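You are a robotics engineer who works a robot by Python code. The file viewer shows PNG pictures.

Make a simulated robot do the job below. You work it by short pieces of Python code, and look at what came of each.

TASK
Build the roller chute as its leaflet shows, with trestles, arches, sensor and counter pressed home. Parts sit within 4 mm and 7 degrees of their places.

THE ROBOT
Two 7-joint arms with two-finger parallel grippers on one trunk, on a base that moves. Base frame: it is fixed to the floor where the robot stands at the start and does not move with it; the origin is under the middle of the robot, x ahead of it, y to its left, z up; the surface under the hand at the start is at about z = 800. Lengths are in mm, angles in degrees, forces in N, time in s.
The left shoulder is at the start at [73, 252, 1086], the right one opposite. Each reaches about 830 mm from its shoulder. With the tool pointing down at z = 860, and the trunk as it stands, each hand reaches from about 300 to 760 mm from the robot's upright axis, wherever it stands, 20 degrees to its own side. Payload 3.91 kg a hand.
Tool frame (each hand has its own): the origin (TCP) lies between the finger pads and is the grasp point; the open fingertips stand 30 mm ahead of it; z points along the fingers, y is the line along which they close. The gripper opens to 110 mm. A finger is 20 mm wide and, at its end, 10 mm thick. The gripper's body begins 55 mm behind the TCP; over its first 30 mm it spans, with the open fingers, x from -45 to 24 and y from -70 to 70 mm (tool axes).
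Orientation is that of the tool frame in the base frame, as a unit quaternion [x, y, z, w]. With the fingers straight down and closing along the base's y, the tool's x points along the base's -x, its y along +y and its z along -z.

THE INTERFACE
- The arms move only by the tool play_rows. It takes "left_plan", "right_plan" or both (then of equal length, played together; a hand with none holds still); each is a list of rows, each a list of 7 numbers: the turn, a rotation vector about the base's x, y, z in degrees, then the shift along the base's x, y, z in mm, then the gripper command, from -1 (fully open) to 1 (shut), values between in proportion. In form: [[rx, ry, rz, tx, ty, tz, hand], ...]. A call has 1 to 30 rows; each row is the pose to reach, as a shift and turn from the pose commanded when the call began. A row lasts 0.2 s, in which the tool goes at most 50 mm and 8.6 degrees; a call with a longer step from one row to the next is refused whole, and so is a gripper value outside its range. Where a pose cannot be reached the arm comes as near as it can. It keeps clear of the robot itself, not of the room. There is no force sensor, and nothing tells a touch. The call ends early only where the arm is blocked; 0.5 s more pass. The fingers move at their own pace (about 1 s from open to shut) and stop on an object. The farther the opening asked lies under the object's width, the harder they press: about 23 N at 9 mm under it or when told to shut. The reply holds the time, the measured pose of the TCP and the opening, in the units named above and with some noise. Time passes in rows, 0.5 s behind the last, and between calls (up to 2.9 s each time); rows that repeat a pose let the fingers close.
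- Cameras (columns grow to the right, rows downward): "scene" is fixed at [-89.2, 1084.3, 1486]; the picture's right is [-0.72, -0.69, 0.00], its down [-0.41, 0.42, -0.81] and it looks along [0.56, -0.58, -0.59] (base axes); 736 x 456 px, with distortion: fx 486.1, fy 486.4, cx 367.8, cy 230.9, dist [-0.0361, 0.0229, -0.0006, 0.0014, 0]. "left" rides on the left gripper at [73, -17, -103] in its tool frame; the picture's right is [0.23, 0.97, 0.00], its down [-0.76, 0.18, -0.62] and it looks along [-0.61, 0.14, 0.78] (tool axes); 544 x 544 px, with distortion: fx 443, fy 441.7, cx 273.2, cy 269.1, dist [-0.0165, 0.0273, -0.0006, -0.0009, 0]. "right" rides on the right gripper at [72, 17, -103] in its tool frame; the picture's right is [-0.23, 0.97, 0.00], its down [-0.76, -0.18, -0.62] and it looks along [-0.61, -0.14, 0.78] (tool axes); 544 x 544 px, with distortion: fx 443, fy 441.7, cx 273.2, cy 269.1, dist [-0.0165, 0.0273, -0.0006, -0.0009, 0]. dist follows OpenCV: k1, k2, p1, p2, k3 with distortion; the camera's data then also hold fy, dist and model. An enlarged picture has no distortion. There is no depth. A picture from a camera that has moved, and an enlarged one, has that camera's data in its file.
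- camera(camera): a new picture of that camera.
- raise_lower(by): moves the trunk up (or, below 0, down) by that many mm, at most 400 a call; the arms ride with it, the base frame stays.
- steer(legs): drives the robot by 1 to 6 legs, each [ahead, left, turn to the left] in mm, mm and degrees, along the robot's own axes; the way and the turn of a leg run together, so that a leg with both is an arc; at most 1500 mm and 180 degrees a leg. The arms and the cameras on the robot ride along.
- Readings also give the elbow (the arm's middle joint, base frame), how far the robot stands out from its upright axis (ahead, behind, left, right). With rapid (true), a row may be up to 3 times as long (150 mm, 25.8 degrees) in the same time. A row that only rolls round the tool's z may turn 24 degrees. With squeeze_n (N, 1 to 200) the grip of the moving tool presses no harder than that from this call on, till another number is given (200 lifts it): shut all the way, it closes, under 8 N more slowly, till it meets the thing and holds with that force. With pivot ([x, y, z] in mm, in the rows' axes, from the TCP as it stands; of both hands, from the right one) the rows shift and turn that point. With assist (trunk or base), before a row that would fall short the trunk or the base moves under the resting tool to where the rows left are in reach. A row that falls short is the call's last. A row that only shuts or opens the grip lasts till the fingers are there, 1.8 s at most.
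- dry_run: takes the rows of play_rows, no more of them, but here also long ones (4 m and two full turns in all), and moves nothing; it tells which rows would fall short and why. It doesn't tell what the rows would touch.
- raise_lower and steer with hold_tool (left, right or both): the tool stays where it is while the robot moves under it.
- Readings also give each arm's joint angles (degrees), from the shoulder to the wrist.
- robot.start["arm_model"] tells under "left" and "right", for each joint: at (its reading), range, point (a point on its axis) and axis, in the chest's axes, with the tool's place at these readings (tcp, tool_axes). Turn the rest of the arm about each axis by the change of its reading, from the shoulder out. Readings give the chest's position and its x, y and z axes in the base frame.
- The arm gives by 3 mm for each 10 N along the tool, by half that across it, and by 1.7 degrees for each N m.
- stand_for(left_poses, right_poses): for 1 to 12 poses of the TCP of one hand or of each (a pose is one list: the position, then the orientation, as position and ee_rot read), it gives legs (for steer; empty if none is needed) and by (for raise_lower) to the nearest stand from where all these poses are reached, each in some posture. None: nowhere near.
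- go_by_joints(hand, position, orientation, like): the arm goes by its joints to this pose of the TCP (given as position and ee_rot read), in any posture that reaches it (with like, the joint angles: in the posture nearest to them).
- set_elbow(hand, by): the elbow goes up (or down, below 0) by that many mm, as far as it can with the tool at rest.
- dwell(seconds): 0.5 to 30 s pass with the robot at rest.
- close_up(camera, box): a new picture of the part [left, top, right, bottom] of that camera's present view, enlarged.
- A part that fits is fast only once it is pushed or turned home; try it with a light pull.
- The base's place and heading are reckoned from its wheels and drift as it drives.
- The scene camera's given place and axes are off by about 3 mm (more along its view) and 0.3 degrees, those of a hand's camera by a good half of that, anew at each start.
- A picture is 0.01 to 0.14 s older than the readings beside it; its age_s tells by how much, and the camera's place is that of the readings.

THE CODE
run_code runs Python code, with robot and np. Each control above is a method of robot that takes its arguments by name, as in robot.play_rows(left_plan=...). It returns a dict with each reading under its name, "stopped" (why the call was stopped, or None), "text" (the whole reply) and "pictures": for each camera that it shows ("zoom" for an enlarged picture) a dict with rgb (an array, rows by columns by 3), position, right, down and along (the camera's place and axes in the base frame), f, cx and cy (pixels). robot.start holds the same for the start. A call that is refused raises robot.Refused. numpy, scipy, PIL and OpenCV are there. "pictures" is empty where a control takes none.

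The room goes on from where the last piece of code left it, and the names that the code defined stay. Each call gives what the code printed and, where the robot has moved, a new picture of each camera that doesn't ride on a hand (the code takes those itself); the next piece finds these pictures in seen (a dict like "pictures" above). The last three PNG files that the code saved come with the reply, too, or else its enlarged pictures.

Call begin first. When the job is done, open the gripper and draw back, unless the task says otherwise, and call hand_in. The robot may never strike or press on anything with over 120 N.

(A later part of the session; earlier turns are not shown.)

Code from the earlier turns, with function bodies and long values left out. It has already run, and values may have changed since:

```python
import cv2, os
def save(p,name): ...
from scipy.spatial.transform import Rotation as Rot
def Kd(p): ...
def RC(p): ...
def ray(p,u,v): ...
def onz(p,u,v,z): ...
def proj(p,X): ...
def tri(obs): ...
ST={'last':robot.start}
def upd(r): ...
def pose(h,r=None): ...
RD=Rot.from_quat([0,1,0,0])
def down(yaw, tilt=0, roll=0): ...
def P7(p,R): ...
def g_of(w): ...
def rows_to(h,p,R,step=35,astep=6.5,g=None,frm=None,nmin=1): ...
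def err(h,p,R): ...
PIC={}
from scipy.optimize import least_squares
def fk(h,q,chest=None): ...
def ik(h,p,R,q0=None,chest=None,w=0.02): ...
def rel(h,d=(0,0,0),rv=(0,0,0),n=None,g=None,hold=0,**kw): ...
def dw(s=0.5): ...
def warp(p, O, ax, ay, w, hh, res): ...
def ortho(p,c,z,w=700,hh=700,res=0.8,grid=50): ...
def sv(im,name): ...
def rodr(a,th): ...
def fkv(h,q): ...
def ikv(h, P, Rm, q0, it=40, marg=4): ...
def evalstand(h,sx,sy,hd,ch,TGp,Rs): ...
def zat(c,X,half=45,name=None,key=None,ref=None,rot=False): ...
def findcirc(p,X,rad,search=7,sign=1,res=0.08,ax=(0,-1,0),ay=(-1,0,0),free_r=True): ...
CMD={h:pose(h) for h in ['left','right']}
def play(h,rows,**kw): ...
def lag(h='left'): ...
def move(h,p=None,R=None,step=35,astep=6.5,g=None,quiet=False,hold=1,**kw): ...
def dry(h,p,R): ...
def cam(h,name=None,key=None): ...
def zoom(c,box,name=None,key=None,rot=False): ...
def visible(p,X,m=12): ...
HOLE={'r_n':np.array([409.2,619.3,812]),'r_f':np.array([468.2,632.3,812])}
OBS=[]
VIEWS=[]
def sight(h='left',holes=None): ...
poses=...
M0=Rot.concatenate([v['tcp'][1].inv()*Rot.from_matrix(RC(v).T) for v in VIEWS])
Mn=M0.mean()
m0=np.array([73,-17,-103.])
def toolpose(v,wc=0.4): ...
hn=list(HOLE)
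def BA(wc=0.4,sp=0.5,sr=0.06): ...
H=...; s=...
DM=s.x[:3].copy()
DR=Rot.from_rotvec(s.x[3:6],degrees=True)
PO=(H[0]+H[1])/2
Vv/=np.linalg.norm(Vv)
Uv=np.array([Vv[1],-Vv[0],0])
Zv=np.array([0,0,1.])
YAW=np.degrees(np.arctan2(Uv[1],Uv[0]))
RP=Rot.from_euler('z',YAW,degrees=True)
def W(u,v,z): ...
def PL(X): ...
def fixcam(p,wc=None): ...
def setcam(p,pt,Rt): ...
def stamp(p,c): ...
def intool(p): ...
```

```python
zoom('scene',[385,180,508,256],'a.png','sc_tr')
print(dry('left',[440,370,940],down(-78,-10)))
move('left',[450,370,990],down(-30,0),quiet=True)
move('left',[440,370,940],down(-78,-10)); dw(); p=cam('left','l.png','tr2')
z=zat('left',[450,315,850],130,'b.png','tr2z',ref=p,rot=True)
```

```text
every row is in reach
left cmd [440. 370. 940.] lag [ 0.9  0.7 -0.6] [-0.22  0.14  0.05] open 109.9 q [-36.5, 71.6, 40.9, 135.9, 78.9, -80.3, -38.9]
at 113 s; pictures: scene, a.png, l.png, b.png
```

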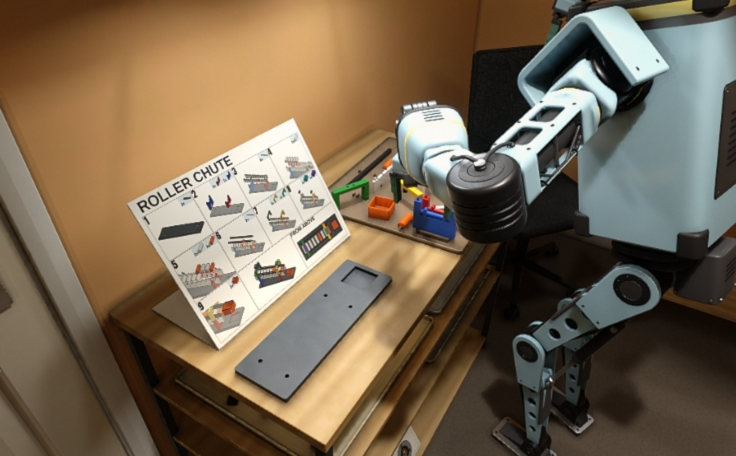

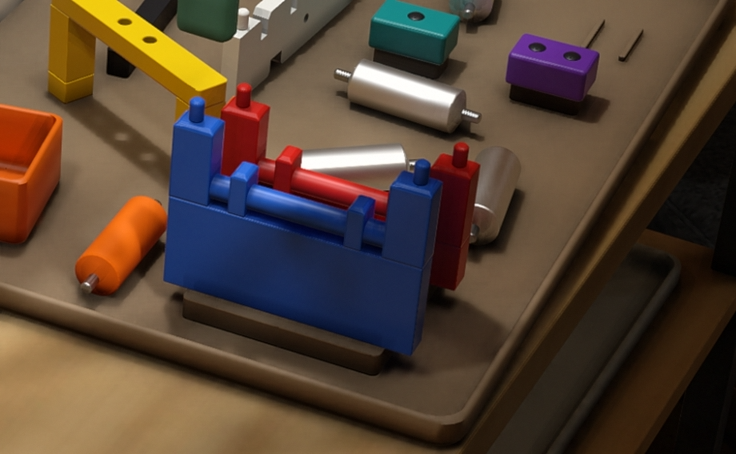

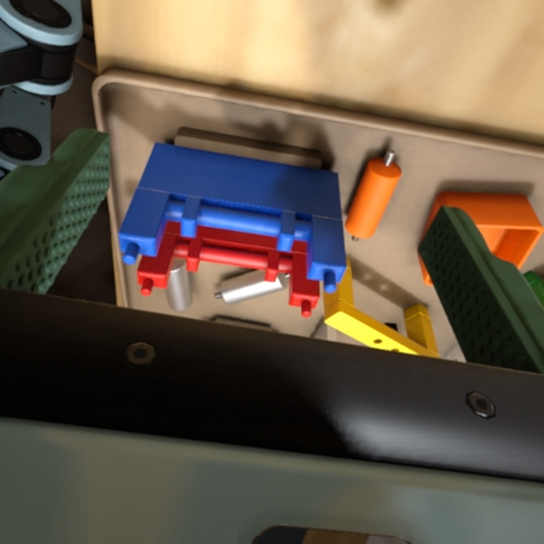

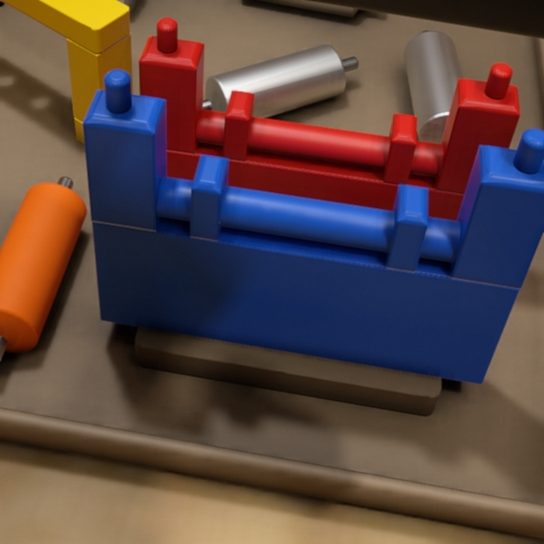

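```python
move('left',[470,330,980],down(-40,0),quiet=True)
print(dry('left',[440,310,970],down(12,12)))
move('left',[440,310,970],down(12,12)); dw(); p=cam('left','l.png','tr3')
z=zat('left',[450,300,860],135,'a.png','tr3z',ref=p,rot=False)
print(dry('left',[475,250,960],down(85,0)))
```

```text
every row is in reach
left cmd [440. 310. 970.] lag [ 0.6 -0.1 -1. ] [0.13 0.02 0.22] open 109.9 q [-30.2, 99.3, 34.9, 136.9, 95.3, -79.6, 70.9]
every row is in reach
at 118 s; pictures: scene, l.png, a.png
```

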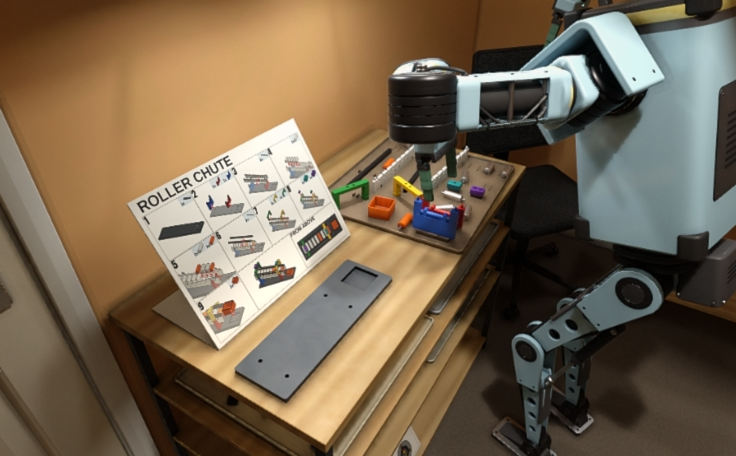

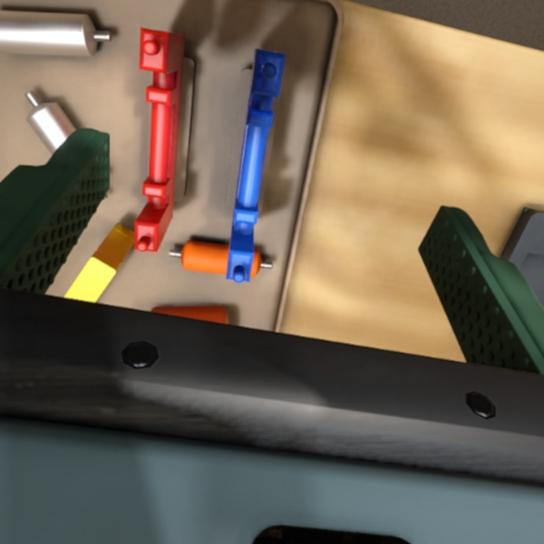

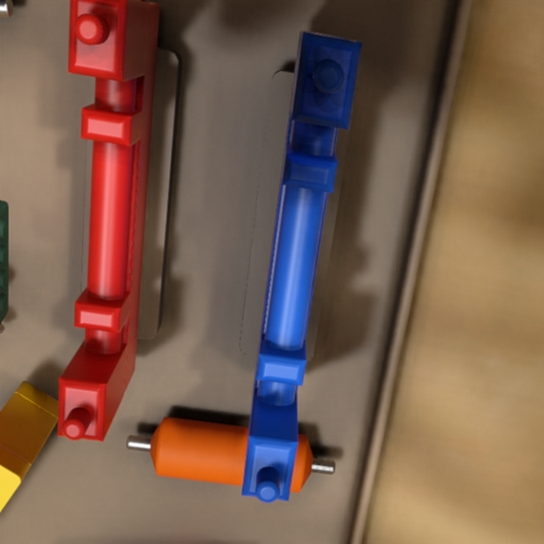

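```python
A=PIC['tr2z'];B=PIC['tr3z']
def ur(x,y): return 543-x,543-y
pts={}
for n,a,b in [('bf',(118,77),(267,490)),('bn',(532,135),(327,76)),('rf',(168,24),(74,430)),('rn',(501,70),(89,28))]:
    pts[n],e=tri([(A,*ur(*a)),(B,*b)]); print(n,pts[n],e)
for a,b in [('bf','bn'),('rf','rn')]:
    d=pts[a]-pts[b]; print((pts[a]+pts[b])/2,np.linalg.norm(d),np.degrees(np.arctan2(d[1],d[0])))
def gridview(p,O,ax,ay,w,hh,res,grid=10,c0=(0,0),lab=2,gain=1):
    # ax: right, ay: up. labels are offsets from O plus c0
    im=warp(p,O,ax,-np.array(ay,float),w,hh,res).copy()
    if gain!=1: im=(255*(im/255.)**(1/gain)).astype(np.uint8)
    o=im.copy(); txt=[]
    for k in range(-200,200):
        x=k*grid; c_=int(round(w/2-0.5+(x-c0[0])/res)); r_=int(round(hh/2-0.5-(x-c0[1])/res))
        if 0<=c_<w:
            cv2.line(o,(c_,0),(c_,hh),(0,255,255),1)
            if k%lab==0: txt.append((str(x),(c_+1,11)))
        if 0<=r_<hh:
            cv2.line(o,(0,r_),(w,r_),(0,255,255),1)
            if k%lab==0: txt.append((str(x),(1,r_-2)))
    im=cv2.addWeighted(im,0.72,o,0.28,0)
    for t,xy in txt: cv2.putText(im,t,xy,0,0.38,(255,255,0),1,cv2.LINE_AA)
    return im
c=(pts['bf']+pts['bn'])/2; d=pts['bf']-pts['bn']; d[2]=0; d/=np.linalg.norm(d); nrm=np.cross(Zv,d)
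sv(gridview(A,c+6*nrm+[0,0,-40],-d,Zv,800,660,0.16,10,(0,-40),1),'a.png')
sv(gridview(B,c+[0,0,-8],d,nrm,800,240,0.16,5,(0,0),2),'b.png')
```

```text
bf [490.37 316.69 897.42] [0.28, 0.28]
bn [401.75 291.72 897.46] [0.45, 0.45]
rf [503.76 268.64 877.14] [0.07, 0.07]
rn [414.7  243.69 876.7 ] [0.22, 0.22]
[446.06 304.21 897.44] 92.07678064045996 15.73668179507489
[459.23 256.17 876.92] 92.49114359367698 15.647529804231667
at 118 s; pictures: a.png, b.png
```

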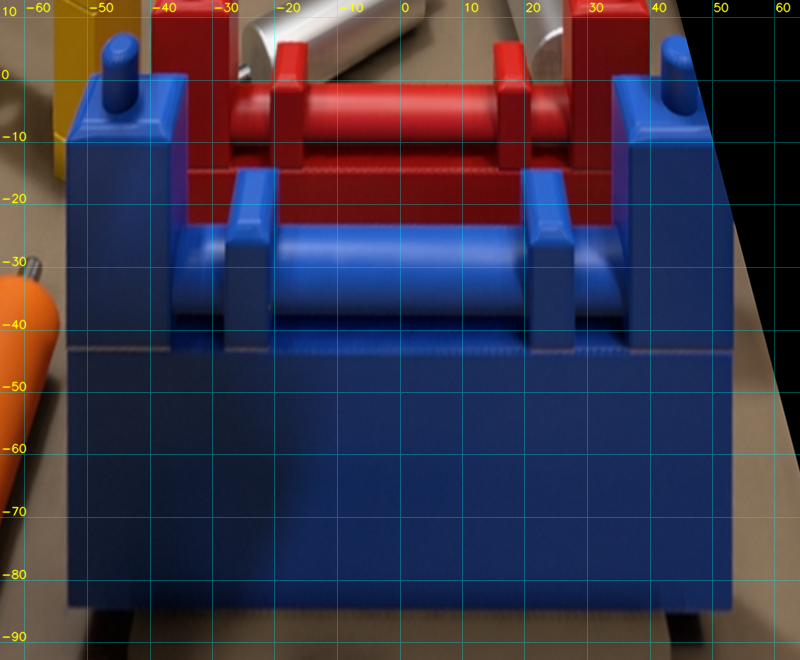

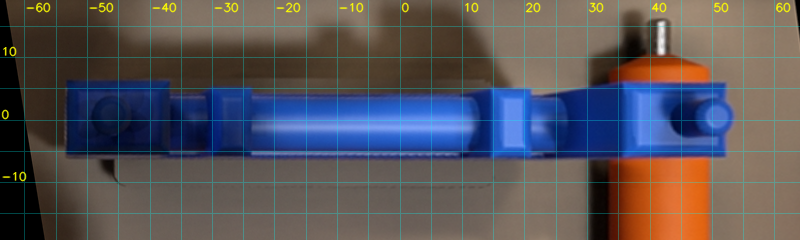

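```python
def box(x0,x1,y0,y1,z0,z1,r=0.,edges=True): return dict(t='b',lo=np.array([min(x0,x1),min(y0,y1),min(z0,z1)],float),hi=np.array([max(x0,x1),max(y0,y1),max(z0,z1)],float),r=r,e=edges)
def cyl(c,ax,rad,hl,ends=True,r=0.): return dict(t='c',c=np.array(c,float),a=ax,rad=rad,hl=hl,ends=ends,r=r)
def line(a,b): return dict(t='l',a=np.array(a,float),b=np.array(b,float))
def circ(c,ax,rad): return dict(t='o',c=np.array(c,float),a=ax,rad=rad)
E3=np.eye(3)
def samples(model,C,sp):
    Xs=[];Ts=[];Os=[]
    def seg(a,b,o,m=0.):
        L=np.linalg.norm(b-a)
        if L<=2*m+0.3: return
        n=max(1,int((L-2*m)/sp)); t=(m+(np.arange(n)+0.5)/n*(L-2*m))/L
        Xs.append(a+t[:,None]*(b-a)); Ts.append(np.tile((b-a)/L,(n,1))); Os.append(np.tile(o,(n,1)))
    def ring(c,a,rad,o,keep=None):
        n=max(12,int(2*np.pi*rad/sp)); th=np.arange(n)*2*np.pi/n; e1,e2=E3[(a+1)%3],E3[(a+2)%3]
        N=np.cos(th)[:,None]*e1+np.sin(th)[:,None]*e2; T=np.cross(E3[a],N); X=c+rad*N
        k=np.ones(n,bool) if keep is None else keep(X,N)
        Xs.append(X[k]);Ts.append(T[k]);Os.append((N*(keep is not None)+o)[k])
    for P in model:
        if P['t']=='b' and P['e']:
            lo,hi,r=P['lo'],P['hi'],P['r']
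            for a in range(3):
                i,j=(a+1)%3,(a+2)%3
                for si in (-1,1):
                    for sj in (-1,1):
                        A_=lo.copy(); A_[i]=(hi if si>0 else lo)[i]-si*r; A_[j]=(hi if sj>0 else lo)[j]-sj*r; B_=A_.copy(); B_[a]=hi[a]
                        f1=si*(C[i]-A_[i])>r; f2=sj*(C[j]-A_[j])>r; o=si*E3[i]+sj*E3[j]
                        if f1!=f2 or (f1 and r==0):
                            n=np.cross(C-A_,E3[a]); n/=np.linalg.norm(n); n*=np.sign(n@o)
                            seg(A_+r*n,B_+r*n,o*(0.15+0.35*r),r+0.5)
        elif P['t']=='c':
            a=P['a']; d=C-P['c']; d[a]=0; D=np.linalg.norm(d)
            if D>P['rad']*1.05:
                d/=D; e=np.cross(E3[a],d); ca=P['rad']/D; sa=np.sqrt(1-ca*ca)
                for s_ in (-1,1):
                    n=ca*d+s_*sa*e; q=P['c']+P['rad']*n; seg(q-P['hl']*E3[a],q+P['hl']*E3[a],n*0.2,P['r']+0.3)
            if P['ends']:
                for s_ in (-1,1):
                    c=P['c']+s_*(P['hl']-0.3*P['r'])*E3[a]; fe=s_*(C[a]-c[a])>0
                    ring(c,a,P['rad']-0.3*P['r'],s_*E3[a],lambda X,N:(((C-X)*N).sum(1)>0)!=fe)
                    Os[-1]=Os[-1]*(0.15+0.35*P['r'])
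        elif P['t']=='l': seg(P['a'],P['b'],np.zeros(3))
        elif P['t']=='o': ring(P['c'],P['a'],P['rad'],np.zeros(3))
    return np.vstack(Xs),np.vstack(Ts),np.vstack(Os)
def hits(model,X,C):
    D=C-X; D=np.where(np.abs(D)<1e-9,1e-9,D); out=np.zeros(len(X),bool)
    for P in model:
        if P['t']=='b':
            t1=(P['lo']-X)/D; t2=(P['hi']-X)/D; tn=np.minimum(t1,t2).max(1); tf=np.maximum(t1,t2).min(1)
        elif P['t']=='c':
            a=P['a']; Y=X-P['c']; t1=(-P['hl']-Y[:,a])/D[:,a]; t2=(P['hl']-Y[:,a])/D[:,a]
            k=[i for i in range(3) if i!=a]; A_=(D[:,k]**2).sum(1); B_=(D[:,k]*Y[:,k]).sum(1); C_=(Y[:,k]**2).sum(1)-P['rad']**2
            ds=B_*B_-A_*C_; sq=np.sqrt(np.maximum(ds,0)); tn=np.maximum(np.minimum(t1,t2),(-B_-sq)/A_); tf=np.where(ds>0,np.minimum(np.maximum(t1,t2),(-B_+sq)/A_),-1)
        else: continue
        out|=(tf>np.maximum(tn,0))&(tn<1)
    return out
def gripmodel(w):
    m=[box(-50,26,-75,75,-90,-53)]
    for s_ in (-1,1): m+=[box(-11.5,11.5,s_*(w/2-1),s_*(w/2+12),10,32),box(-12,12,s_*(w/2-1),s_*(w/2+25),-55,10)]
    return m
def tf(T,X): return T[1].apply(X)+T[0]
def inv(T): return (-T[1].inv().apply(T[0]),T[1].inv())
def mul(A_,B_): return (tf(A_,B_[0]),A_[1]*B_[1])
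def vis_samples(p,model,T,occ,sp):
    Cw=np.array(p['position'],float); C=tf(inv(T),Cw); X,Tn,O=samples(model,C,sp)
    k=~hits(model,X+O,C); Xw=tf(T,X)
    occ=list(occ)
    if 'tool' in p: occ.append((gripmodel(p.get('open',110)),p['tool']))
    for m_,T_ in occ: k&=~hits(m_,tf(inv(T_),tf(T,X+O)),tf(inv(T_),Cw))
    dep=(Xw-Cw)@np.array(p['along']); k&=dep>20
    uv=proj(p,Xw); Hh,Ww=p['rgb'].shape[:2]; k&=(uv[:,0]>4)&(uv[:,0]<Ww-5)&(uv[:,1]>4)&(uv[:,1]<Hh-5)
    k&=np.linalg.norm(Xw-Cw,axis=1)<dep*1.5 if p['cam']!='scene' else True
    return X[k],Tn[k],uv[k],dep[k]
def prep(p):
    if 'lg' not in p: p['lg']=cv2.GaussianBlur(np.log(p['rgb'].astype(np.float32)+20),(0,0),0.8)
    return p['lg']
def fit(pics,model,T0,sig=(3,3,3,2,2,2),occ=(),rngs=(4,2.5,1.5,1,0.7),sp=1.2,verbose=True):
    sig=np.maximum(np.array(sig,float),1e-3); x=np.zeros(6)
    def TT(x): return mul(T0,(x[:3],Rot.from_rotvec(x[3:],degrees=True)))
    for rg in rngs:
        T=TT(x); Js=[];rs=[];ws=[]
        for p in pics:
            X,Tn,uv,dep=vis_samples(p,model,T,occ,sp)
            if len(X)<3: continue
            t2=proj(p,tf(T,X+0.2*Tn))-uv; t2/=np.linalg.norm(t2,axis=1,keepdims=True)+1e-9; n2=np.c_[-t2[:,1],t2[:,0]]
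            k=p['f']/dep; R_=np.maximum(rg*k,2.5); ss=np.linspace(-1,1,41)
            lg=prep(p); sm=np.maximum(0.7,R_/20)[:,None]
            def samp(off):
                o=0
                for tt in (-0.4,0,0.4):
                    q=uv[:,None,:]+(ss[None]*R_[:,None]+off)[...,None]*n2[:,None,:]+(tt*k)[:,None,None]*t2[:,None,:]
                    o=o+cv2.remap(lg,q[...,0].astype(np.float32),q[...,1].astype(np.float32),cv2.INTER_LINEAR,borderMode=cv2.BORDER_REPLICATE)
                return o/3
            g=np.linalg.norm(samp(sm)-samp(-sm),axis=2); gw=g*np.exp(-0.5*(ss/0.9)**2)
            pk=np.zeros_like(g,bool); pk[:,1:-1]=(g[:,1:-1]>=g[:,:-2])&(g[:,1:-1]>=g[:,2:]); gw=gw*pk
            i=np.clip(gw.argmax(1),1,39); ar=np.arange(len(i)); a_,b_,c_=g[ar,i-1],g[ar,i],g[ar,i+1]
            sub=np.clip(0.5*(a_-c_)/(a_-2*b_+c_-1e-9),-1,1); r=(ss[i]+sub*0.05)*R_/k
            w=np.clip((gw[ar,i]-0.03)/0.12,0,1)*np.minimum(1,k/3)
            J=np.zeros((len(X),6))
            for j in range(6):
                dx=x.copy(); dx[j]+=0.05; J[:,j]=((proj(p,tf(TT(dx),X))-uv)*n2).sum(1)/k/0.05
            Js.append(J);rs.append(r);ws.append(w)
        J=np.vstack(Js);r=np.concatenate(rs);w=np.concatenate(ws); dx=np.zeros(6)
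        for it in range(12):
            c=max(0.25,rg*(0.7 if it<4 else 0.3)); e=r-J@dx; ww=w/(1+(e/c)**2)**2/(1.0**2)
            Hs=J.T@(J*ww[:,None])+np.diag(1/sig**2); dx=np.linalg.solve(Hs,J.T@(ww*r)-x/sig**2)
        x=x+dx
    e=r-J@dx; inl=(np.abs(e)<0.35)&(w>0.2)
    if verbose: print('fit d',x,'sd',np.sqrt(np.diag(np.linalg.inv(Hs))),'inl %d/%d'%(inl.sum(),len(e)))
    return TT(x)
def overlay(p,items,occ=(),sp=1.5,scale=1,rot=False,gain=1):
    im=p['rgb'].copy()
    if gain!=1: im=(255*(im/255.)**(1/gain)).astype(np.uint8)
    if scale!=1: im=cv2.resize(im,None,fx=scale,fy=scale,interpolation=cv2.INTER_CUBIC)
    for i,(m_,T) in enumerate(items):
        _,_,uv,_=vis_samples(p,m_,T,list(occ)+[it for j,it in enumerate(items) if j!=i],sp)
        for u,v in (uv+0.5)*scale-0.5: cv2.circle(im,(int(u*8),int(v*8)),7,[(0,255,0),(255,0,255),(0,255,255)][i%3],-1,cv2.LINE_AA,3)
    return im[::-1,::-1].copy() if rot else im
def Rz(a): return Rot.from_euler('z',a,degrees=True)
def show(T): return 'pos %s ypr %s'%(T[0],T[1].as_euler('ZYX',degrees=True))
def trestle(hb):
    m=[box(-53,53,-6,6,0,hb,0.3),cyl((0,0,hb+4.5),0,4.5,37,False)]
    for s_ in (-1,1): m+=[box(s_*37,s_*53,-6,6,hb,hb+34.5,1.2),box(s_*21,s_*28,-6,6,hb,hb+18.5,1.2),cyl((s_*46,0,hb+38.75),2,3,4.25,True,1.5)]
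    return m
MOD={'blue':trestle(41.5),'red':trestle(21)}
TP={'blue':(np.array([446.06,304.2,812.9]),Rz(15.7)),'red':(np.array([459.2,256.2,812.9]),Rz(15.65))}
for n,o in [('blue','red'),('red','blue')]:
    TP[n]=fit([A,B],MOD[n],TP[n],(2,2,2,0.3,0.3,1),[(MOD[o],TP[o])],rngs=(1.5,1,0.7,0.7)); print(show(TP[n]))
it=[(MOD[n],TP[n]) for n in TP]
sv(np.hstack([overlay(A,it,rot=True),overlay(B,it)]),'a.png')
```

```text
fit d [ 0.01  0.42  0.18  0.   -0.08 -0.08] sd [0.11 0.1  0.15 0.12 0.14 0.1 ] inl 767/1014
pos [445.95 304.61 813.08] ypr [15.62 -0.08  0.  ]
fit d [ 0.14 -0.32 -0.41 -0.07  0.05 -0.17] sd [0.18 0.1  0.26 0.18 0.23 0.13] inl 504/734
pos [459.42 255.93 812.49] ypr [15.48  0.05 -0.07]
at 118 s; pictures: a.png
```

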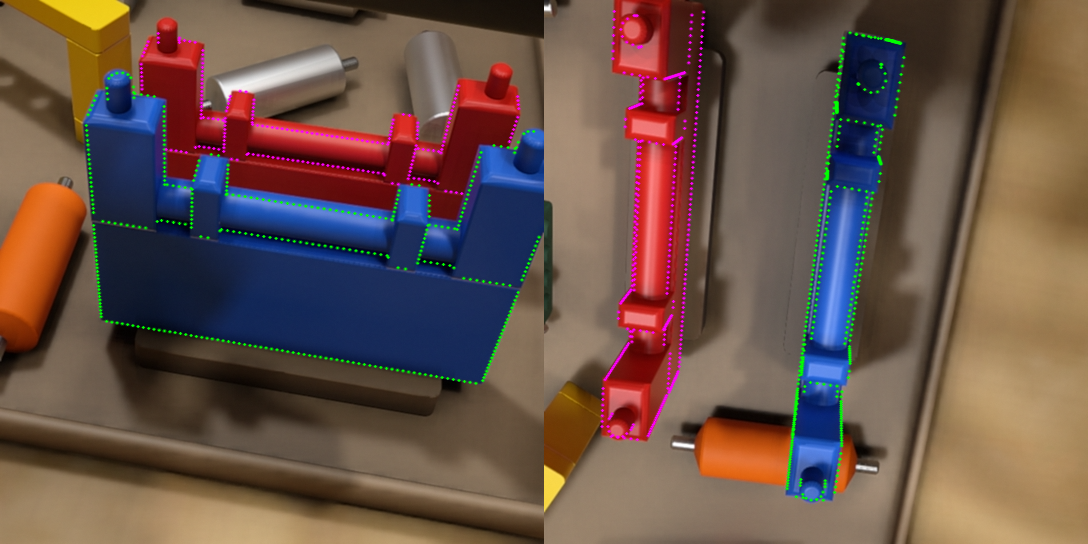

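```python
def stamp(p,c):
    p['cam']=c
    if c!='scene': p['tcp']=pose(c); p['cmd']=CMD[c]; p['open']=ST['last'][c+'_opening']
    return fixcam(p)
def grip(w,h='left',n=2,**kw):
    g=1.0 if w<=0 else g_of(w)
    r=play(h,[[0,0,0,0,0,0,g]]*n,**kw); print('opening',r[h+'_opening']); return r
move('left',[460,450,1000],down(12),quiet=True)
move('left',W(10,-50,140),down(YAW),quiet=True); dw(); cam('left',None,'pl1')
move('left',W(10,170,130),down(YAW),quiet=True); dw(); cam('left',None,'pl2')
sv(np.hstack([gridview(PIC['pl1'],W(0,-60,0),-Vv,Uv,600,480,0.28,10,(60,0),2,1.3),gridview(PIC['pl2'],W(0,190,0),-Vv,Uv,420,480,0.28,10,(-190,0),2,1.3)]),'a.png')
grip(30); dw(); z=zoom('left',[150,100,400,350],None,'fing30')
q=intool(z)
sv(np.hstack([z['rgb'],gridview(q,[10,0,0],[0,1,0],[0,0,1],544,544,0.16,5,(0,0),2,1.5)]),'b.png')
```

```text
opening 29.9
at 125 s; pictures: scene, a.png, b.png
```

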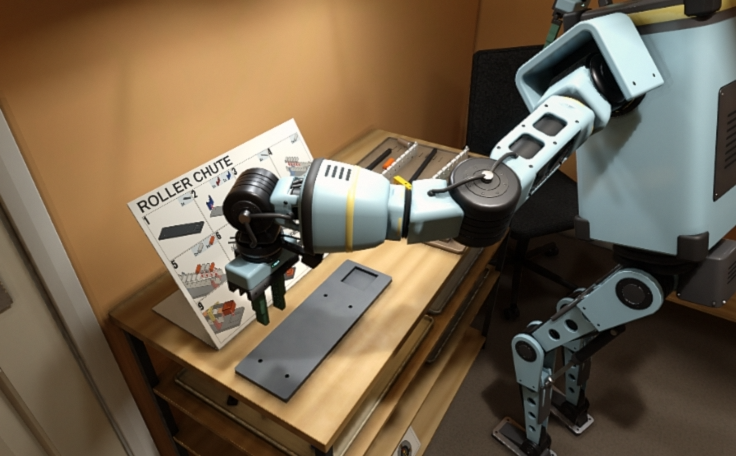

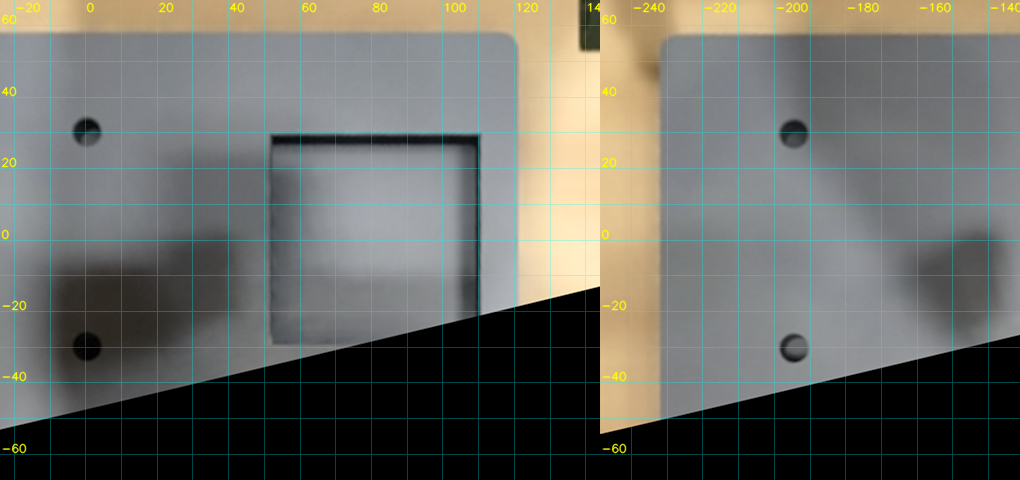

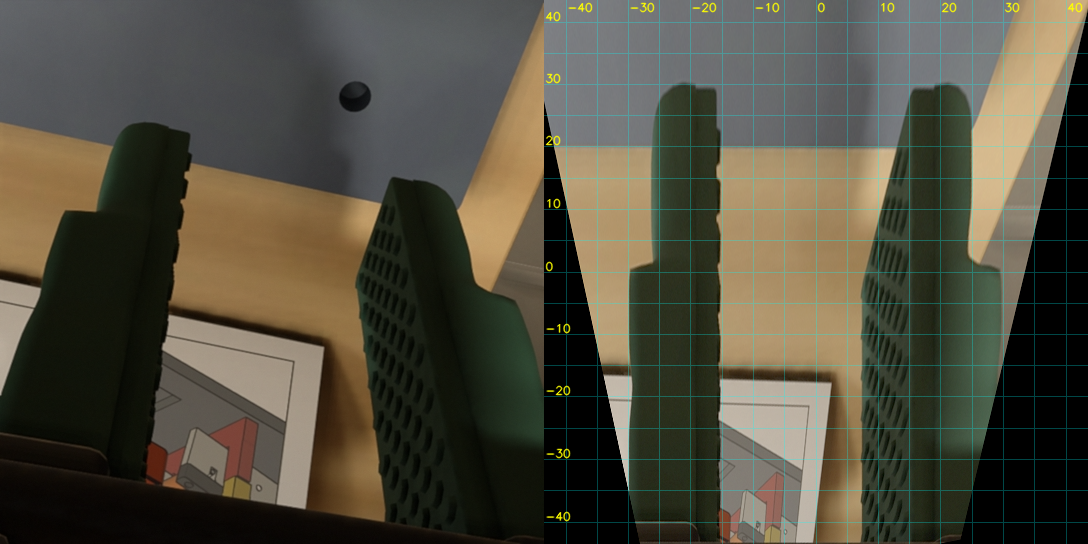

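```python
m0_keep=m0.copy()
def BA2():
    TPv=[toolpose(v,0.4) for v in VIEWS]; nv=len(VIEWS)
    def f(x):
        dm=x[:3]; dr=Rot.from_rotvec(x[3:6],degrees=True); H=x[6:18].reshape(4,3); pv=x[18:].reshape(nv,6); o=[]
        for vi,n,xy in OBS:
            pt,Rt=TPv[vi]; Rt=Rot.from_rotvec(pv[vi,3:],degrees=True)*Rt; pt=pt+pv[vi,:3]
            w=(Rt*dr*Mn).inv().apply(H[hn.index(n)]-pt-Rt.apply(m0+dm)); o+=list((w[:2]/w[2]-xy)/0.0003)
        q=intool(PIC['fing30']); 
        # finger centre seen at y=-0.45 with the first fit
        Xf=np.array([10,-0.45,15.]); w0=(DR*Mn).inv().apply(Xf-m0-DM); w1=(dr*Mn).inv().apply(np.array([10,0,15.])-m0-dm)
        return np.r_[o,(pv[:,:3]/0.4).ravel(),(pv[:,3:]/0.05).ravel(),dm/1.7,x[3:6]/0.17,(H[:,2]-H[:,2].mean())/0.05,(w0[:2]/w0[2]-w1[:2]/w1[2])*140/np.array([0.15,0.4])]
    return least_squares(f,np.r_[np.zeros(6),np.array([HOLE[n] for n in hn]).ravel(),np.zeros(6*nv)])
s2=BA2(); print(s2.x[:6],2*s2.cost); H=s2.x[6:18].reshape(4,3); print(H)
DM=s2.x[:3].copy(); DR=Rot.from_rotvec(s2.x[3:6],degrees=True)
PO=(H[0]+H[1])/2; Vv=(H[2]+H[3])/2-PO; LV=np.linalg.norm(Vv); Vv[2]=0; Vv/=np.linalg.norm(Vv); Uv=np.array([Vv[1],-Vv[0],0])
YAW=np.degrees(np.arctan2(Uv[1],Uv[0])); RP=Rz(YAW); TPL=(PO,RP); print(PO,YAW,LV)
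for k,p in PIC.items():
    if 'tool' in p: setcam(p,*p['tool'])
LV=194.9
holes=[circ((u,v,0),2,4.15) for u in (-30,30) for v in (0,LV)]
L={'far':((58,-112,0),(58,224,0)),'near':((-58,-112,0),(-58,224,0)),'e0':((-50,-121,0),(50,-121,0)),'e1':((-50,232,0),(50,232,0)),
'pf':((29.3,-109,0),(29.3,-53,0)),'pn':((-29.3,-109,0),(-29.3,-53,0)),'p0':((-28,-110.3,0),(28,-110.3,0)),'p1':((-28,-51.7,0),(28,-51.7,0))}
for k,ns in [('pl1',['far','e0','pf','pn','p0','p1']),('pl2',['far','e1'])]:
    T=fit([PIC[k]],holes,TPL,(1,1,0.3,0.03,0.03,0.05),sp=0.7,rngs=(2,1,1))
    for n in ns:
        print(n,end=' '); fit([PIC[k]],[line(*L[n])],T,(2,0,0,0,0,0) if n in('far','near','pf','pn') else (0,2,0,0,0,0),rngs=(2,1))
```

```text
[-0.28 -1.09 -1.48  0.11  0.01 -0.  ] 18.482415396967905
[[408.88 617.4  814.56]
 [467.57 630.2  814.54]
 [367.34 807.75 814.55]
 [425.97 820.59 814.55]]
[438.22 623.8  814.55] 12.317923475423374 194.85667258779947
fit d [ 0.01 -0.07 -0.01 -0.   -0.    0.  ] sd [0.33 0.31 0.3  0.03 0.03 0.05] inl 42/74
far fit d [ 0.1 -0.   0.  -0.  -0.   0. ] sd [0.12 0.   0.   0.   0.   0.  ] inl 178/178
e0 fit d [ 0.   -0.01  0.   -0.   -0.   -0.  ] sd [0.   0.17 0.   0.   0.   0.  ] inl 55/55
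pf fit d [-0.06  0.   -0.   -0.    0.    0.  ] sd [0.2 0.  0.  0.  0.  0. ] inl 46/46
pn fit d [-0.03 -0.   -0.    0.   -0.   -0.  ] sd [0.3 0.  0.  0.  0.  0. ] inl 13/13
p0 fit d [ 0.    0.01 -0.    0.   -0.   -0.  ] sd [0.  0.2 0.  0.  0.  0. ] inl 39/39
p1 fit d [-0.    0.32  0.   -0.   -0.    0.  ] sd [0.   0.21 0.   0.   0.   0.  ] inl 44/46
fit d [-0.04 -0.27 -0.01 -0.   -0.    0.  ] sd [0.32 0.31 0.3  0.03 0.03 0.05] inl 40/74
far fit d [-0.21  0.   -0.   -0.    0.    0.  ] sd [0.13 0.   0.   0.   0.   0.  ] inl 136/136
e1 fit d [ 0.    0.28  0.    0.   -0.    0.  ] sd [0.   0.15 0.   0.   0.   0.  ] inl 82/82
at 125 s; pictures: none, as the robot has not moved
```

```python
PLATE=holes+[line((58,-112,0),(58,224,0)),line((-58,-112,0),(-58,224,0)),line((-50,-121,0),(50,-121,0)),line((-50,232.3,0),(50,232.3,0)),line((29.3,-109,0),(29.3,-53,0)),line((-29.3,-109,0),(-29.3,-53,0)),line((-28,-110.3,0),(28,-110.3,0)),line((-28,-51.6,0),(28,-51.6,0))]
for n,o in [('blue','red'),('red','blue')]:
    TP[n]=fit([A,B],MOD[n],TP[n],(2,2,2,0.05,0.05,1),[(MOD[o],TP[o])],rngs=(1.5,1,0.7,0.7)); print(show(TP[n]))
def yawof(T): return T[1].as_euler('ZYX',degrees=True)[0]
T=TP['blue']; g=T[0]+[0,0,45]; Rg=down(yawof(T))
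move('left',[460,450,1000],down(12),quiet=True)
move('left',g+[0,0,85],Rg); dw(); p=cam('left',None,'g1')
T1=fit([p],MOD['blue'],T,(2,2,0.3,0.05,0.05,0.5),[(MOD['red'],TP['red'])],rngs=(2.5,1.5,1,0.7)); print(show(T1))
move('left',g+[0,0,30],Rg,step=20); dw(); p=cam('left',None,'g2')
T2=fit([p],MOD['blue'],T,(2,2,1,0.05,0.05,0.5),[(MOD['red'],TP['red'])],rngs=(2.5,1.5,1,0.7)); print(show(T2))
sv(np.hstack([overlay(PIC['g1'],[(MOD['blue'],T1)]),overlay(p,[(MOD['blue'],T2)])]),'a.png')
```

```text
fit d [-0.    0.14  0.29 -0.   -0.01  0.02] sd [0.09 0.07 0.15 0.05 0.05 0.1 ] inl 769/1015
pos [445.91 304.74 813.37] ypr [15.64 -0.08 -0.  ]
fit d [ 0.09  0.07 -0.06 -0.    0.   -0.01] sd [0.12 0.09 0.25 0.05 0.05 0.13] inl 498/733
pos [459.49 256.02 812.43] ypr [15.47  0.05 -0.07]
left cmd [445.91 304.74 943.37] lag [-0.71  1.36  0.23] [-0.08 -0.24  0.1 ] open 29.9 q [-31.8, 98.6, 31.3, 143.1, 77.1, -73.8, 83.7]
fit d [-0.55 -0.45  0.01 -0.   -0.   -0.12] sd [0.28 0.1  0.29 0.05 0.05 0.16] inl 288/458
pos [445.5  304.16 813.38] ypr [15.52 -0.08 -0.01]
left cmd [445.91 304.74 888.37] lag [ 0.39 -0.04  0.53] [-0.08 -0.24  0.1 ] open 29.9 q [-40.8, 104.6, 27.4, 139.6, 67.8, -63.1, 88.5]
fit d [ 0.04  0.17 -0.19  0.   -0.   -0.09] sd [0.22 0.11 0.63 0.05 0.05 0.16] inl 313/432
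pos [445.9  304.92 813.18] ypr [15.55 -0.08 -0.  ]
at 132 s; pictures: scene, a.png
```

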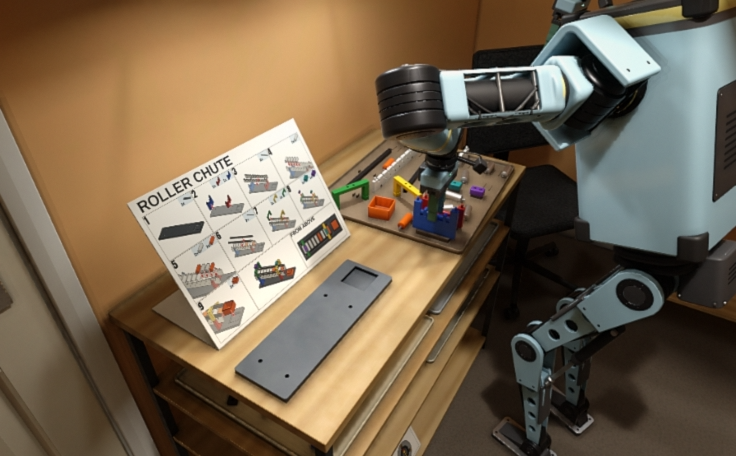

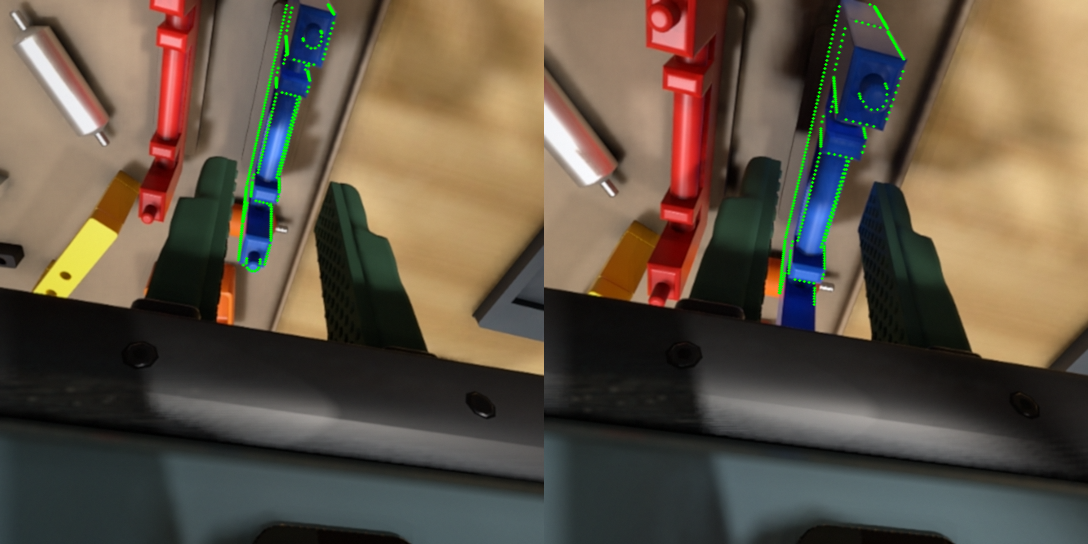

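```python
move('left',g,Rg,step=15); grip(0,n=3); dw()
def inhand(name,G0,sig=(2,0.5,2,0.5,2,0.5),occ=(),pics=None,rngs=(2.5,1.5,1,0.7),h='left'):
    pics=pics or [cam(h)]
    qs=[intool(p) for p in pics]
    G=fit(qs,MOD[name],G0,sig,occ,rngs=rngs)
    print('in hand',G[0],(G[1]*RD.inv()).as_rotvec(degrees=True)); return G,qs
G0=(np.array([0,0,45.]),RD)
G,qs=inhand('blue',G0)
move('left',g+[0,0,6],Rg,step=3); move('left',g+[0,0,45],Rg,step=15); dw()
G,qs=inhand('blue',G0)
sv(overlay(qs[0],[(MOD['blue'],G)]),'a.png')
zoom('scene',[375,175,498,251],'b.png')
```

```text
left cmd [445.91 304.74 858.37] lag [-0.61  0.26  0.63] [ 0.05 -0.34  0.23] open 29.9 q [-50.5, 108.8, 28.7, 135.7, 62.2, -57.2, 92.1]
opening 11.7
fit d [-0.84  0.08  1.14 -0.03  0.18  0.08] sd [0.26 0.2  1.04 0.24 0.35 0.26] inl 175/246
in hand [ 0.84  0.08 43.86] [ 0.03  0.18 -0.08]
left cmd [445.91 304.74 864.37] lag [-1.31 -0.74  0.33] [ 0.16 -0.32  0.1 ] open 11.7 q [-49.3, 108.3, 28.7, 136.5, 63.0, -58.2, 91.7]
left cmd [445.91 304.74 903.37] lag [-0.11 -0.44  1.53] [-0.2  -0.26  0.1 ] open 11.7 q [-40.4, 103.4, 28.8, 140.0, 69.7, -65.1, 87.2]
fit d [-0.86  0.08  1.14  0.12  0.14  0.11] sd [0.31 0.21 1.07 0.26 0.4  0.29] inl 169/246
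in hand [ 0.86  0.08 43.86] [-0.12  0.14 -0.11]
at 136 s; pictures: scene, a.png, b.png
```

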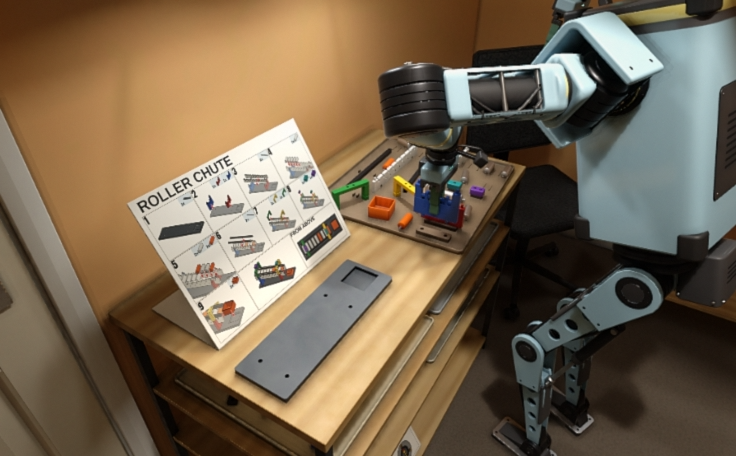

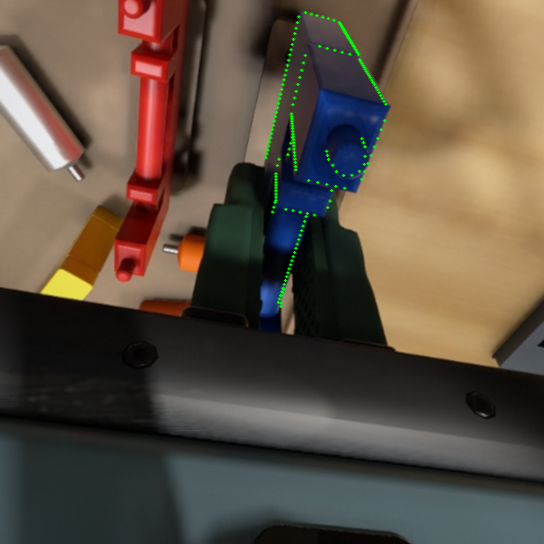

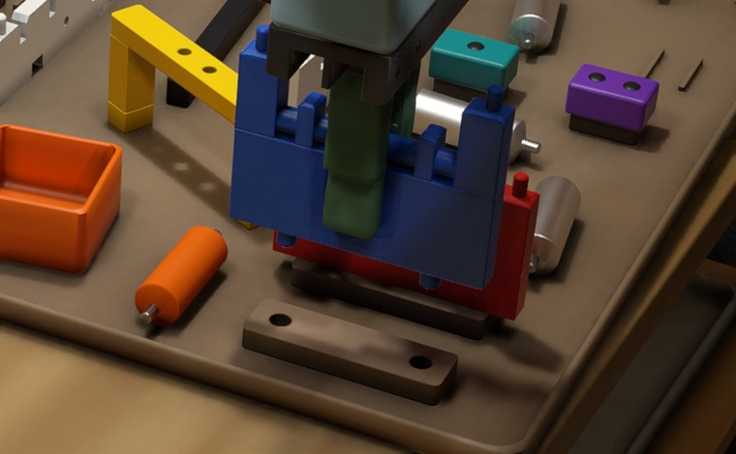

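```python
zs=[zoom('scene',[290,250,413,326]),zoom('scene',[215,330,338,406])]
Ts=fit(zs,PLATE,(PO+[-3,-3,-2],RP),(4,4,4,0.2,0.2,0.5),rngs=(6,4,2,1,0.7,0.7)); print(show(Ts))
SC=mul(TPL,inv(Ts))   # scene frame -> working frame
def stamp(p,c):
    p['cam']=c
    if c!='scene': p['tcp']=pose(c); p['cmd']=CMD[c]; p['open']=ST['last'][c+'_opening']
    else:
        p['position']=tf(SC,np.array(p['position'],float))
        for k in ('right','down','along'): p[k]=SC[1].apply(np.array(p[k],float))
    return fixcam(p)
S0=cam('scene')
G,qs=inhand('blue',G0,sig=(0.7,0.3,0.6,0.3,0.3,0.3),pics=[cam('left'),zoom('left',[230,0,430,200])])
def toolfor(Tpart,G): return mul(Tpart,inv(G))
def part_at(u,v,z,R=None): return (W(u,v,z),RP if R is None else RP*R)
move('left',[460,400,905],down(YAW),quiet=True)
move('left',*toolfor(part_at(0,LV,40),G),quiet=True)
move('left',*toolfor(part_at(0,LV,14),G),step=15); dw()
p=cam('left',None,'h1'); z=zat('scene',W(0,LV,30),38,None,'h1s')
MOD['blue']+=[cyl((s_*30,0,-4),2,3.5,4,True,1.5) for s_ in (-1,1)]; MOD['red']+=[cyl((s_*30,0,-4),2,3.5,4,True,1.5) for s_ in (-1,1)]
Tb=mul(p['tool'],G)
sv(overlay(p,[(MOD['blue'],Tb),(PLATE,TPL)]),'a.png'); sv(overlay(z,[(MOD['blue'],Tb),(PLATE,TPL)],[(gripmodel(12),p['tool'])],sp=2.5),'b.png')
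```

```text
fit d [ 2.72 -1.07 -5.26  0.27 -0.09 -0.27] sd [0.43 0.54 0.7  0.09 0.1  0.06] inl 881/913
pos [438.11 620.33 807.28] ypr [12.05 -0.09  0.27]
fit d [-0.59  0.13  0.11  0.05  0.01 -0.02] sd [0.19 0.15 0.53 0.16 0.2  0.21] inl 295/446
in hand [ 0.59  0.13 44.89] [-0.05  0.01  0.02]
left cmd [397.24 814.24 873.44] lag [1.46 0.56 0.36] [-0.05 -0.22  0.06] open 11.7 q [-21.4, 75.5, 30.9, 44.3, 89.0, -75.2, -34.5]
at 142 s; pictures: scene, a.png, b.png
```

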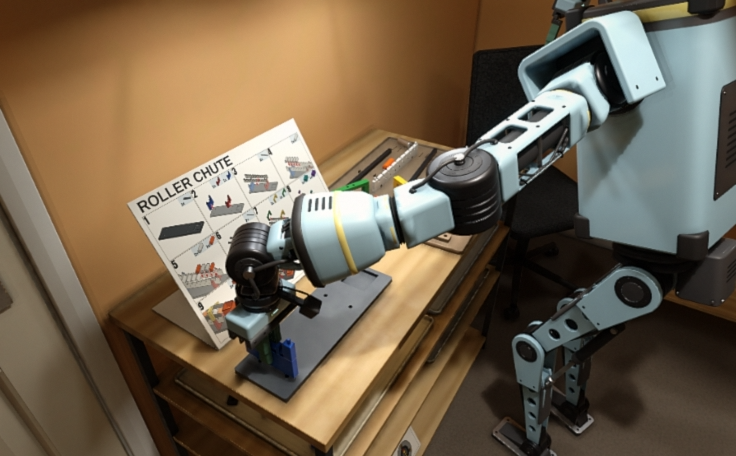

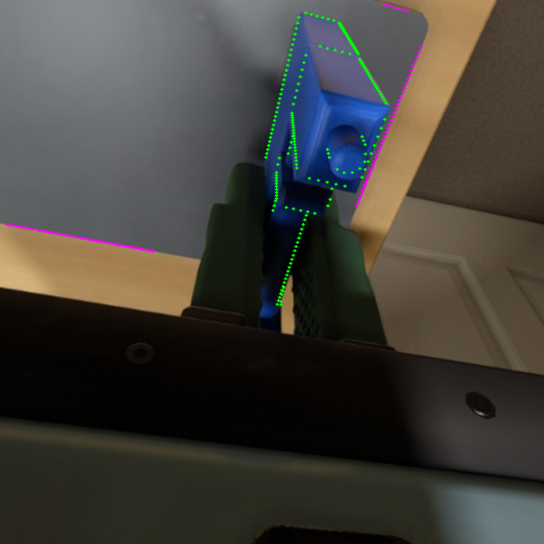

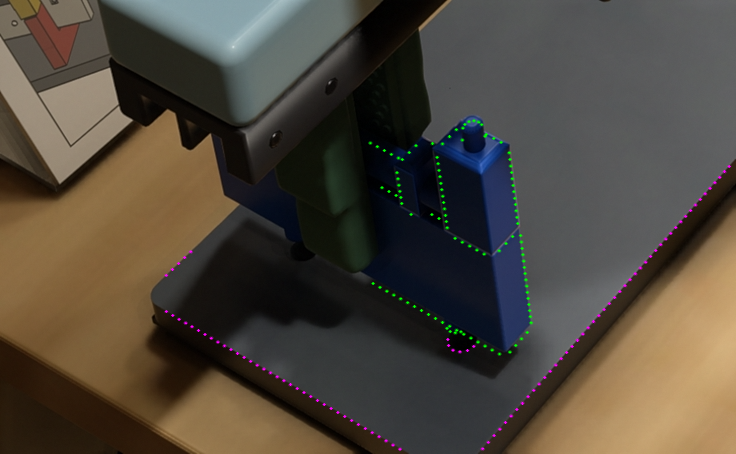

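```python
def relp(T,ref=None):
    Tr=mul(inv(ref or TPL),T); return Tr[0],Tr[1].as_rotvec(degrees=True)
BUILT=[(PLATE,(np.zeros(3),Rot.identity()))]  # in plate frame
def merged():
    return [P for m_,T in BUILT for P in m_]
def locate(name,G,model=None,sig=(0.8,0.8,0.5,0.06,0.06,0.1),pics=None):
    pics=pics or [cam('left')]; p=pics[0]; Tb=mul(p['tool'],G)
    T=fit(pics,model or PLATE,TPL,sig,[(MOD[name],Tb)],rngs=(2,1.2,0.8,0.8))
    r_=relp(Tb,T); print('by readings',*relp(Tb),'| by hand cam',*r_); return r_,p
def scenefit(name,Tb,z,occ=(),sig=(1.5,1.5,0.7,0.3,0.3,0.4)):
    w=ST['last']['left_opening']; tool=toolpose(cam('left'))
    T=fit([z],MOD[name],Tb,sig,[(gripmodel(w),tool)]+list(occ),rngs=(2.5,1.5,1,0.8)); print('by scene',*relp(T)); return T
r_,p=locate('blue',G)
T=scenefit('blue',Tb,z)
im=z['rgb'][270:400,400:580]; im=(255*(im/255.)**0.55).astype(np.uint8); sv(cv2.resize(im,None,fx=4,fy=4,interpolation=cv2.INTER_CUBIC),'a.png')
```

```text
fit d [-0.09  0.17  0.08  0.   -0.    0.02] sd [0.39 0.21 0.4  0.06 0.06 0.09] inl 115/115
by readings [  1.12 194.97  13.92] [ 0.07 -0.17  0.12] | by hand cam [  1.27 194.81  13.83] [ 0.07 -0.16  0.1 ]
fit d [ 0.99 -0.86  0.23  0.03 -0.02 -0.01] sd [0.46 0.45 0.65 0.23 0.22 0.35] inl 148/227
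by scene [  2.11 194.11  14.15] [ 0.1  -0.18  0.11]
at 142 s; pictures: a.png
```

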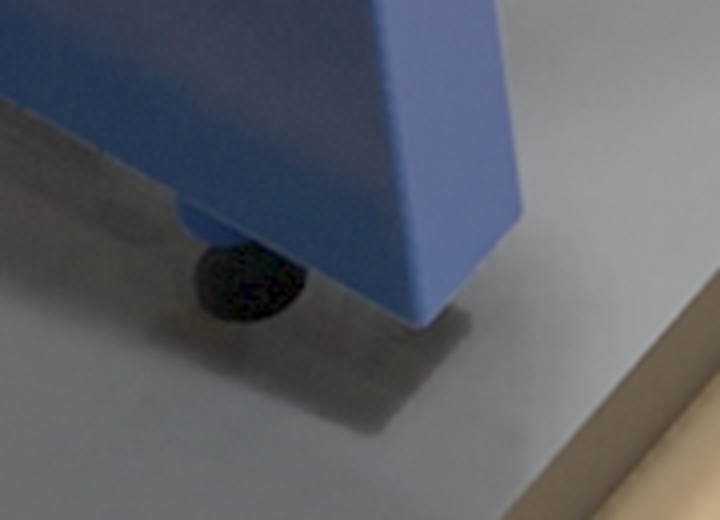

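```python
def nudge(du=0,dv=0,dz=0,rv=(0,0,0),step=10,**kw):
    p,R=CMD['left']; return move('left',p+RP.apply([du,dv,dz]),Rot.from_rotvec(RP.apply(rv),degrees=True)*R,step=step,quiet=True,**kw)
def lagp():
    e,a=lag(); return RP.inv().apply(e),RP.inv().apply(a)
nudge(-1.3,0.1,-3.5); dw(); r_,p=locate('blue',G)
for dz in (-2,-2,-2):
    nudge(0,0,dz); dw(); r_,p=locate('blue',G); print('   lag',*lagp())
z=zat('scene',W(0,LV,20),38,None,'h1s'); sv(overlay(z,[(PLATE,TPL)],[(MOD['blue'],mul(p['tool'],G))],gain=1.5),'a.png')
```

```text
fit d [-0.16  0.19  0.08  0.   -0.    0.01] sd [0.4  0.22 0.41 0.06 0.06 0.09] inl 105/118
by readings [ -0.38 194.35  10.21] [ 0.11 -0.23  0.06] | by hand cam [ -0.17 194.17  10.12] [ 0.1  -0.23  0.05]
fit d [-0.46  0.28  0.02  0.    0.    0.02] sd [0.35 0.21 0.34 0.06 0.06 0.09] inl 117/117
by readings [ -0.98 195.44   8.56] [ 0.1  -0.28 -0.01] | by hand cam [ -0.44 195.16   8.53] [ 0.1  -0.28 -0.04]
   lag [0.19 0.61 0.46] [-0.08 -0.09  0.06]
fit d [-0.23 -0.68  0.06 -0.   -0.    0.04] sd [0.36 0.21 0.34 0.06 0.06 0.09] inl 115/115
by readings [ -0.35 194.45   6.17] [ 0.06 -0.3   0.13] | by hand cam [  0.01 195.13   6.11] [ 0.06 -0.3   0.09]
   lag [ 0.77 -0.95 -0.74] [-0.08 -0.09  0.06]
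fit d [-0.02  0.17  0.17  0.01 -0.    0.01] sd [0.35 0.21 0.33 0.06 0.06 0.09] inl 115/115
by readings [ -0.03 195.27   4.56] [ 0.13 -0.28  0.04] | by hand cam [  0.03 195.1    4.38] [ 0.13 -0.27  0.03]
   lag [ 1.33  0.67 -0.84] [-0.08 -0.09  0.06]
at 146 s; pictures: scene, a.png
```

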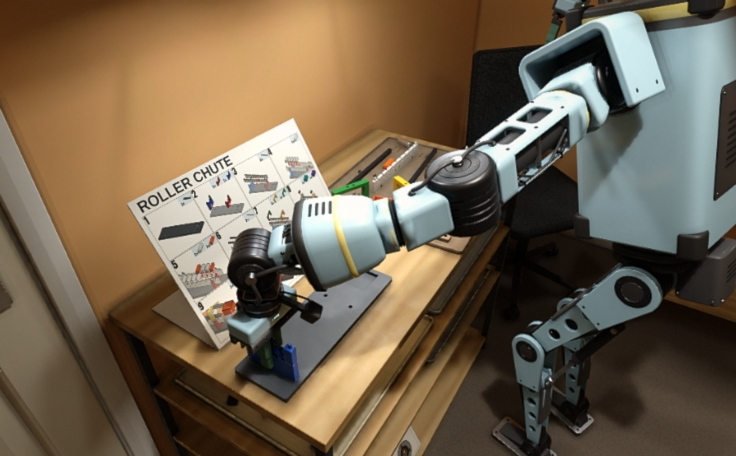

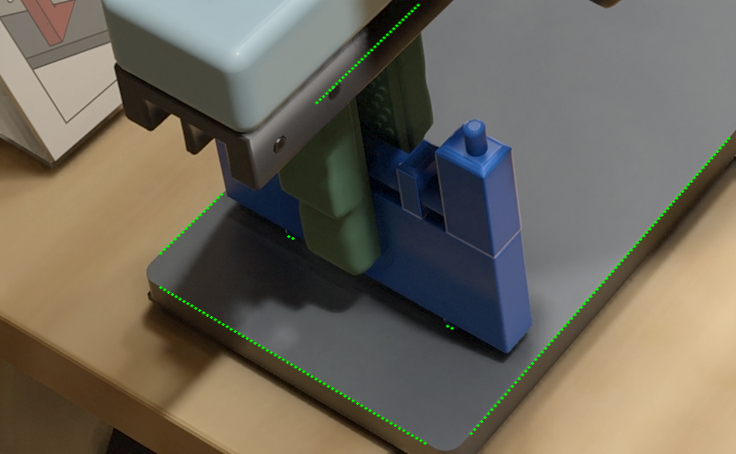

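```python
def zpart(G): 
    dw(); p=cam('left'); return relp(mul(p['tool'],G))[0],relp(mul(CMD['left'],G))[0]
for dz in (-2,-2,-2,-2,-2,-2):
    nudge(0,0,dz); a,b=zpart(G); print('meas',a,'cmd',b,*lagp())
G2,qs=inhand('blue',G,sig=(0.5,0.3,3,0.5,0.5,0.3),pics=[cam('left'),zoom('left',[230,0,430,200])])
z=zat('scene',W(0,LV,20),38,None,'h1s'); sv(overlay(z,[(PLATE,TPL)],[(MOD['blue'],mul(p['tool'],G))],gain=1.5),'a.png')
```

```text
meas [ -0.38 195.29   2.53] cmd [ -1.3 195.    2.5] [ 0.5   0.64 -0.24] [-0.08 -0.09  0.06]
meas [ -0.33 194.82   0.26] cmd [ -1.3 195.    0.5] [ 0.35 -0.04 -0.34] [-0.08 -0.09  0.06]
meas [ -0.42 194.91  -1.49] cmd [ -1.3 195.   -1.5] [ 0.46 -0.47 -0.14] [-0.09 -0.21  0.06]
meas [ -0.4  194.92  -2.29] cmd [ -1.3 195.   -3.5] [ 0.46 -0.47  1.86] [-0.09 -0.21  0.06]
left cmd [395.95 814.06 853.94] lag [ 0.55 -0.36  3.86] [-0.05 -0.22  0.06] open 11.7 q [-15.2, 75.2, 23.6, 41.7, 89.6, -73.7, -35.8]
meas [  0.   194.87  -1.46] cmd [ -1.3 195.   -5.5] [ 0.46 -0.47  3.86] [ 0.02 -0.22  0.06]
left cmd [395.95 814.06 851.94] lag [ 0.55 -0.36  5.86] [ 0.07 -0.21  0.06] open 11.7 q [-14.9, 75.3, 23.3, 41.6, 89.6, -73.6, -35.9]
meas [  0.04 194.86  -1.51] cmd [ -1.3 195.   -7.5] [ 0.46 -0.47  5.86] [ 0.02 -0.22  0.06]
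fit d [-0.11 -0.24  2.03  0.2   0.    0.1 ] sd [0.18 0.15 0.95 0.18 0.27 0.23] inl 356/441
in hand [ 0.71 -0.11 42.86] [-0.24  0.01 -0.08]
at 153 s; pictures: scene, a.png
```

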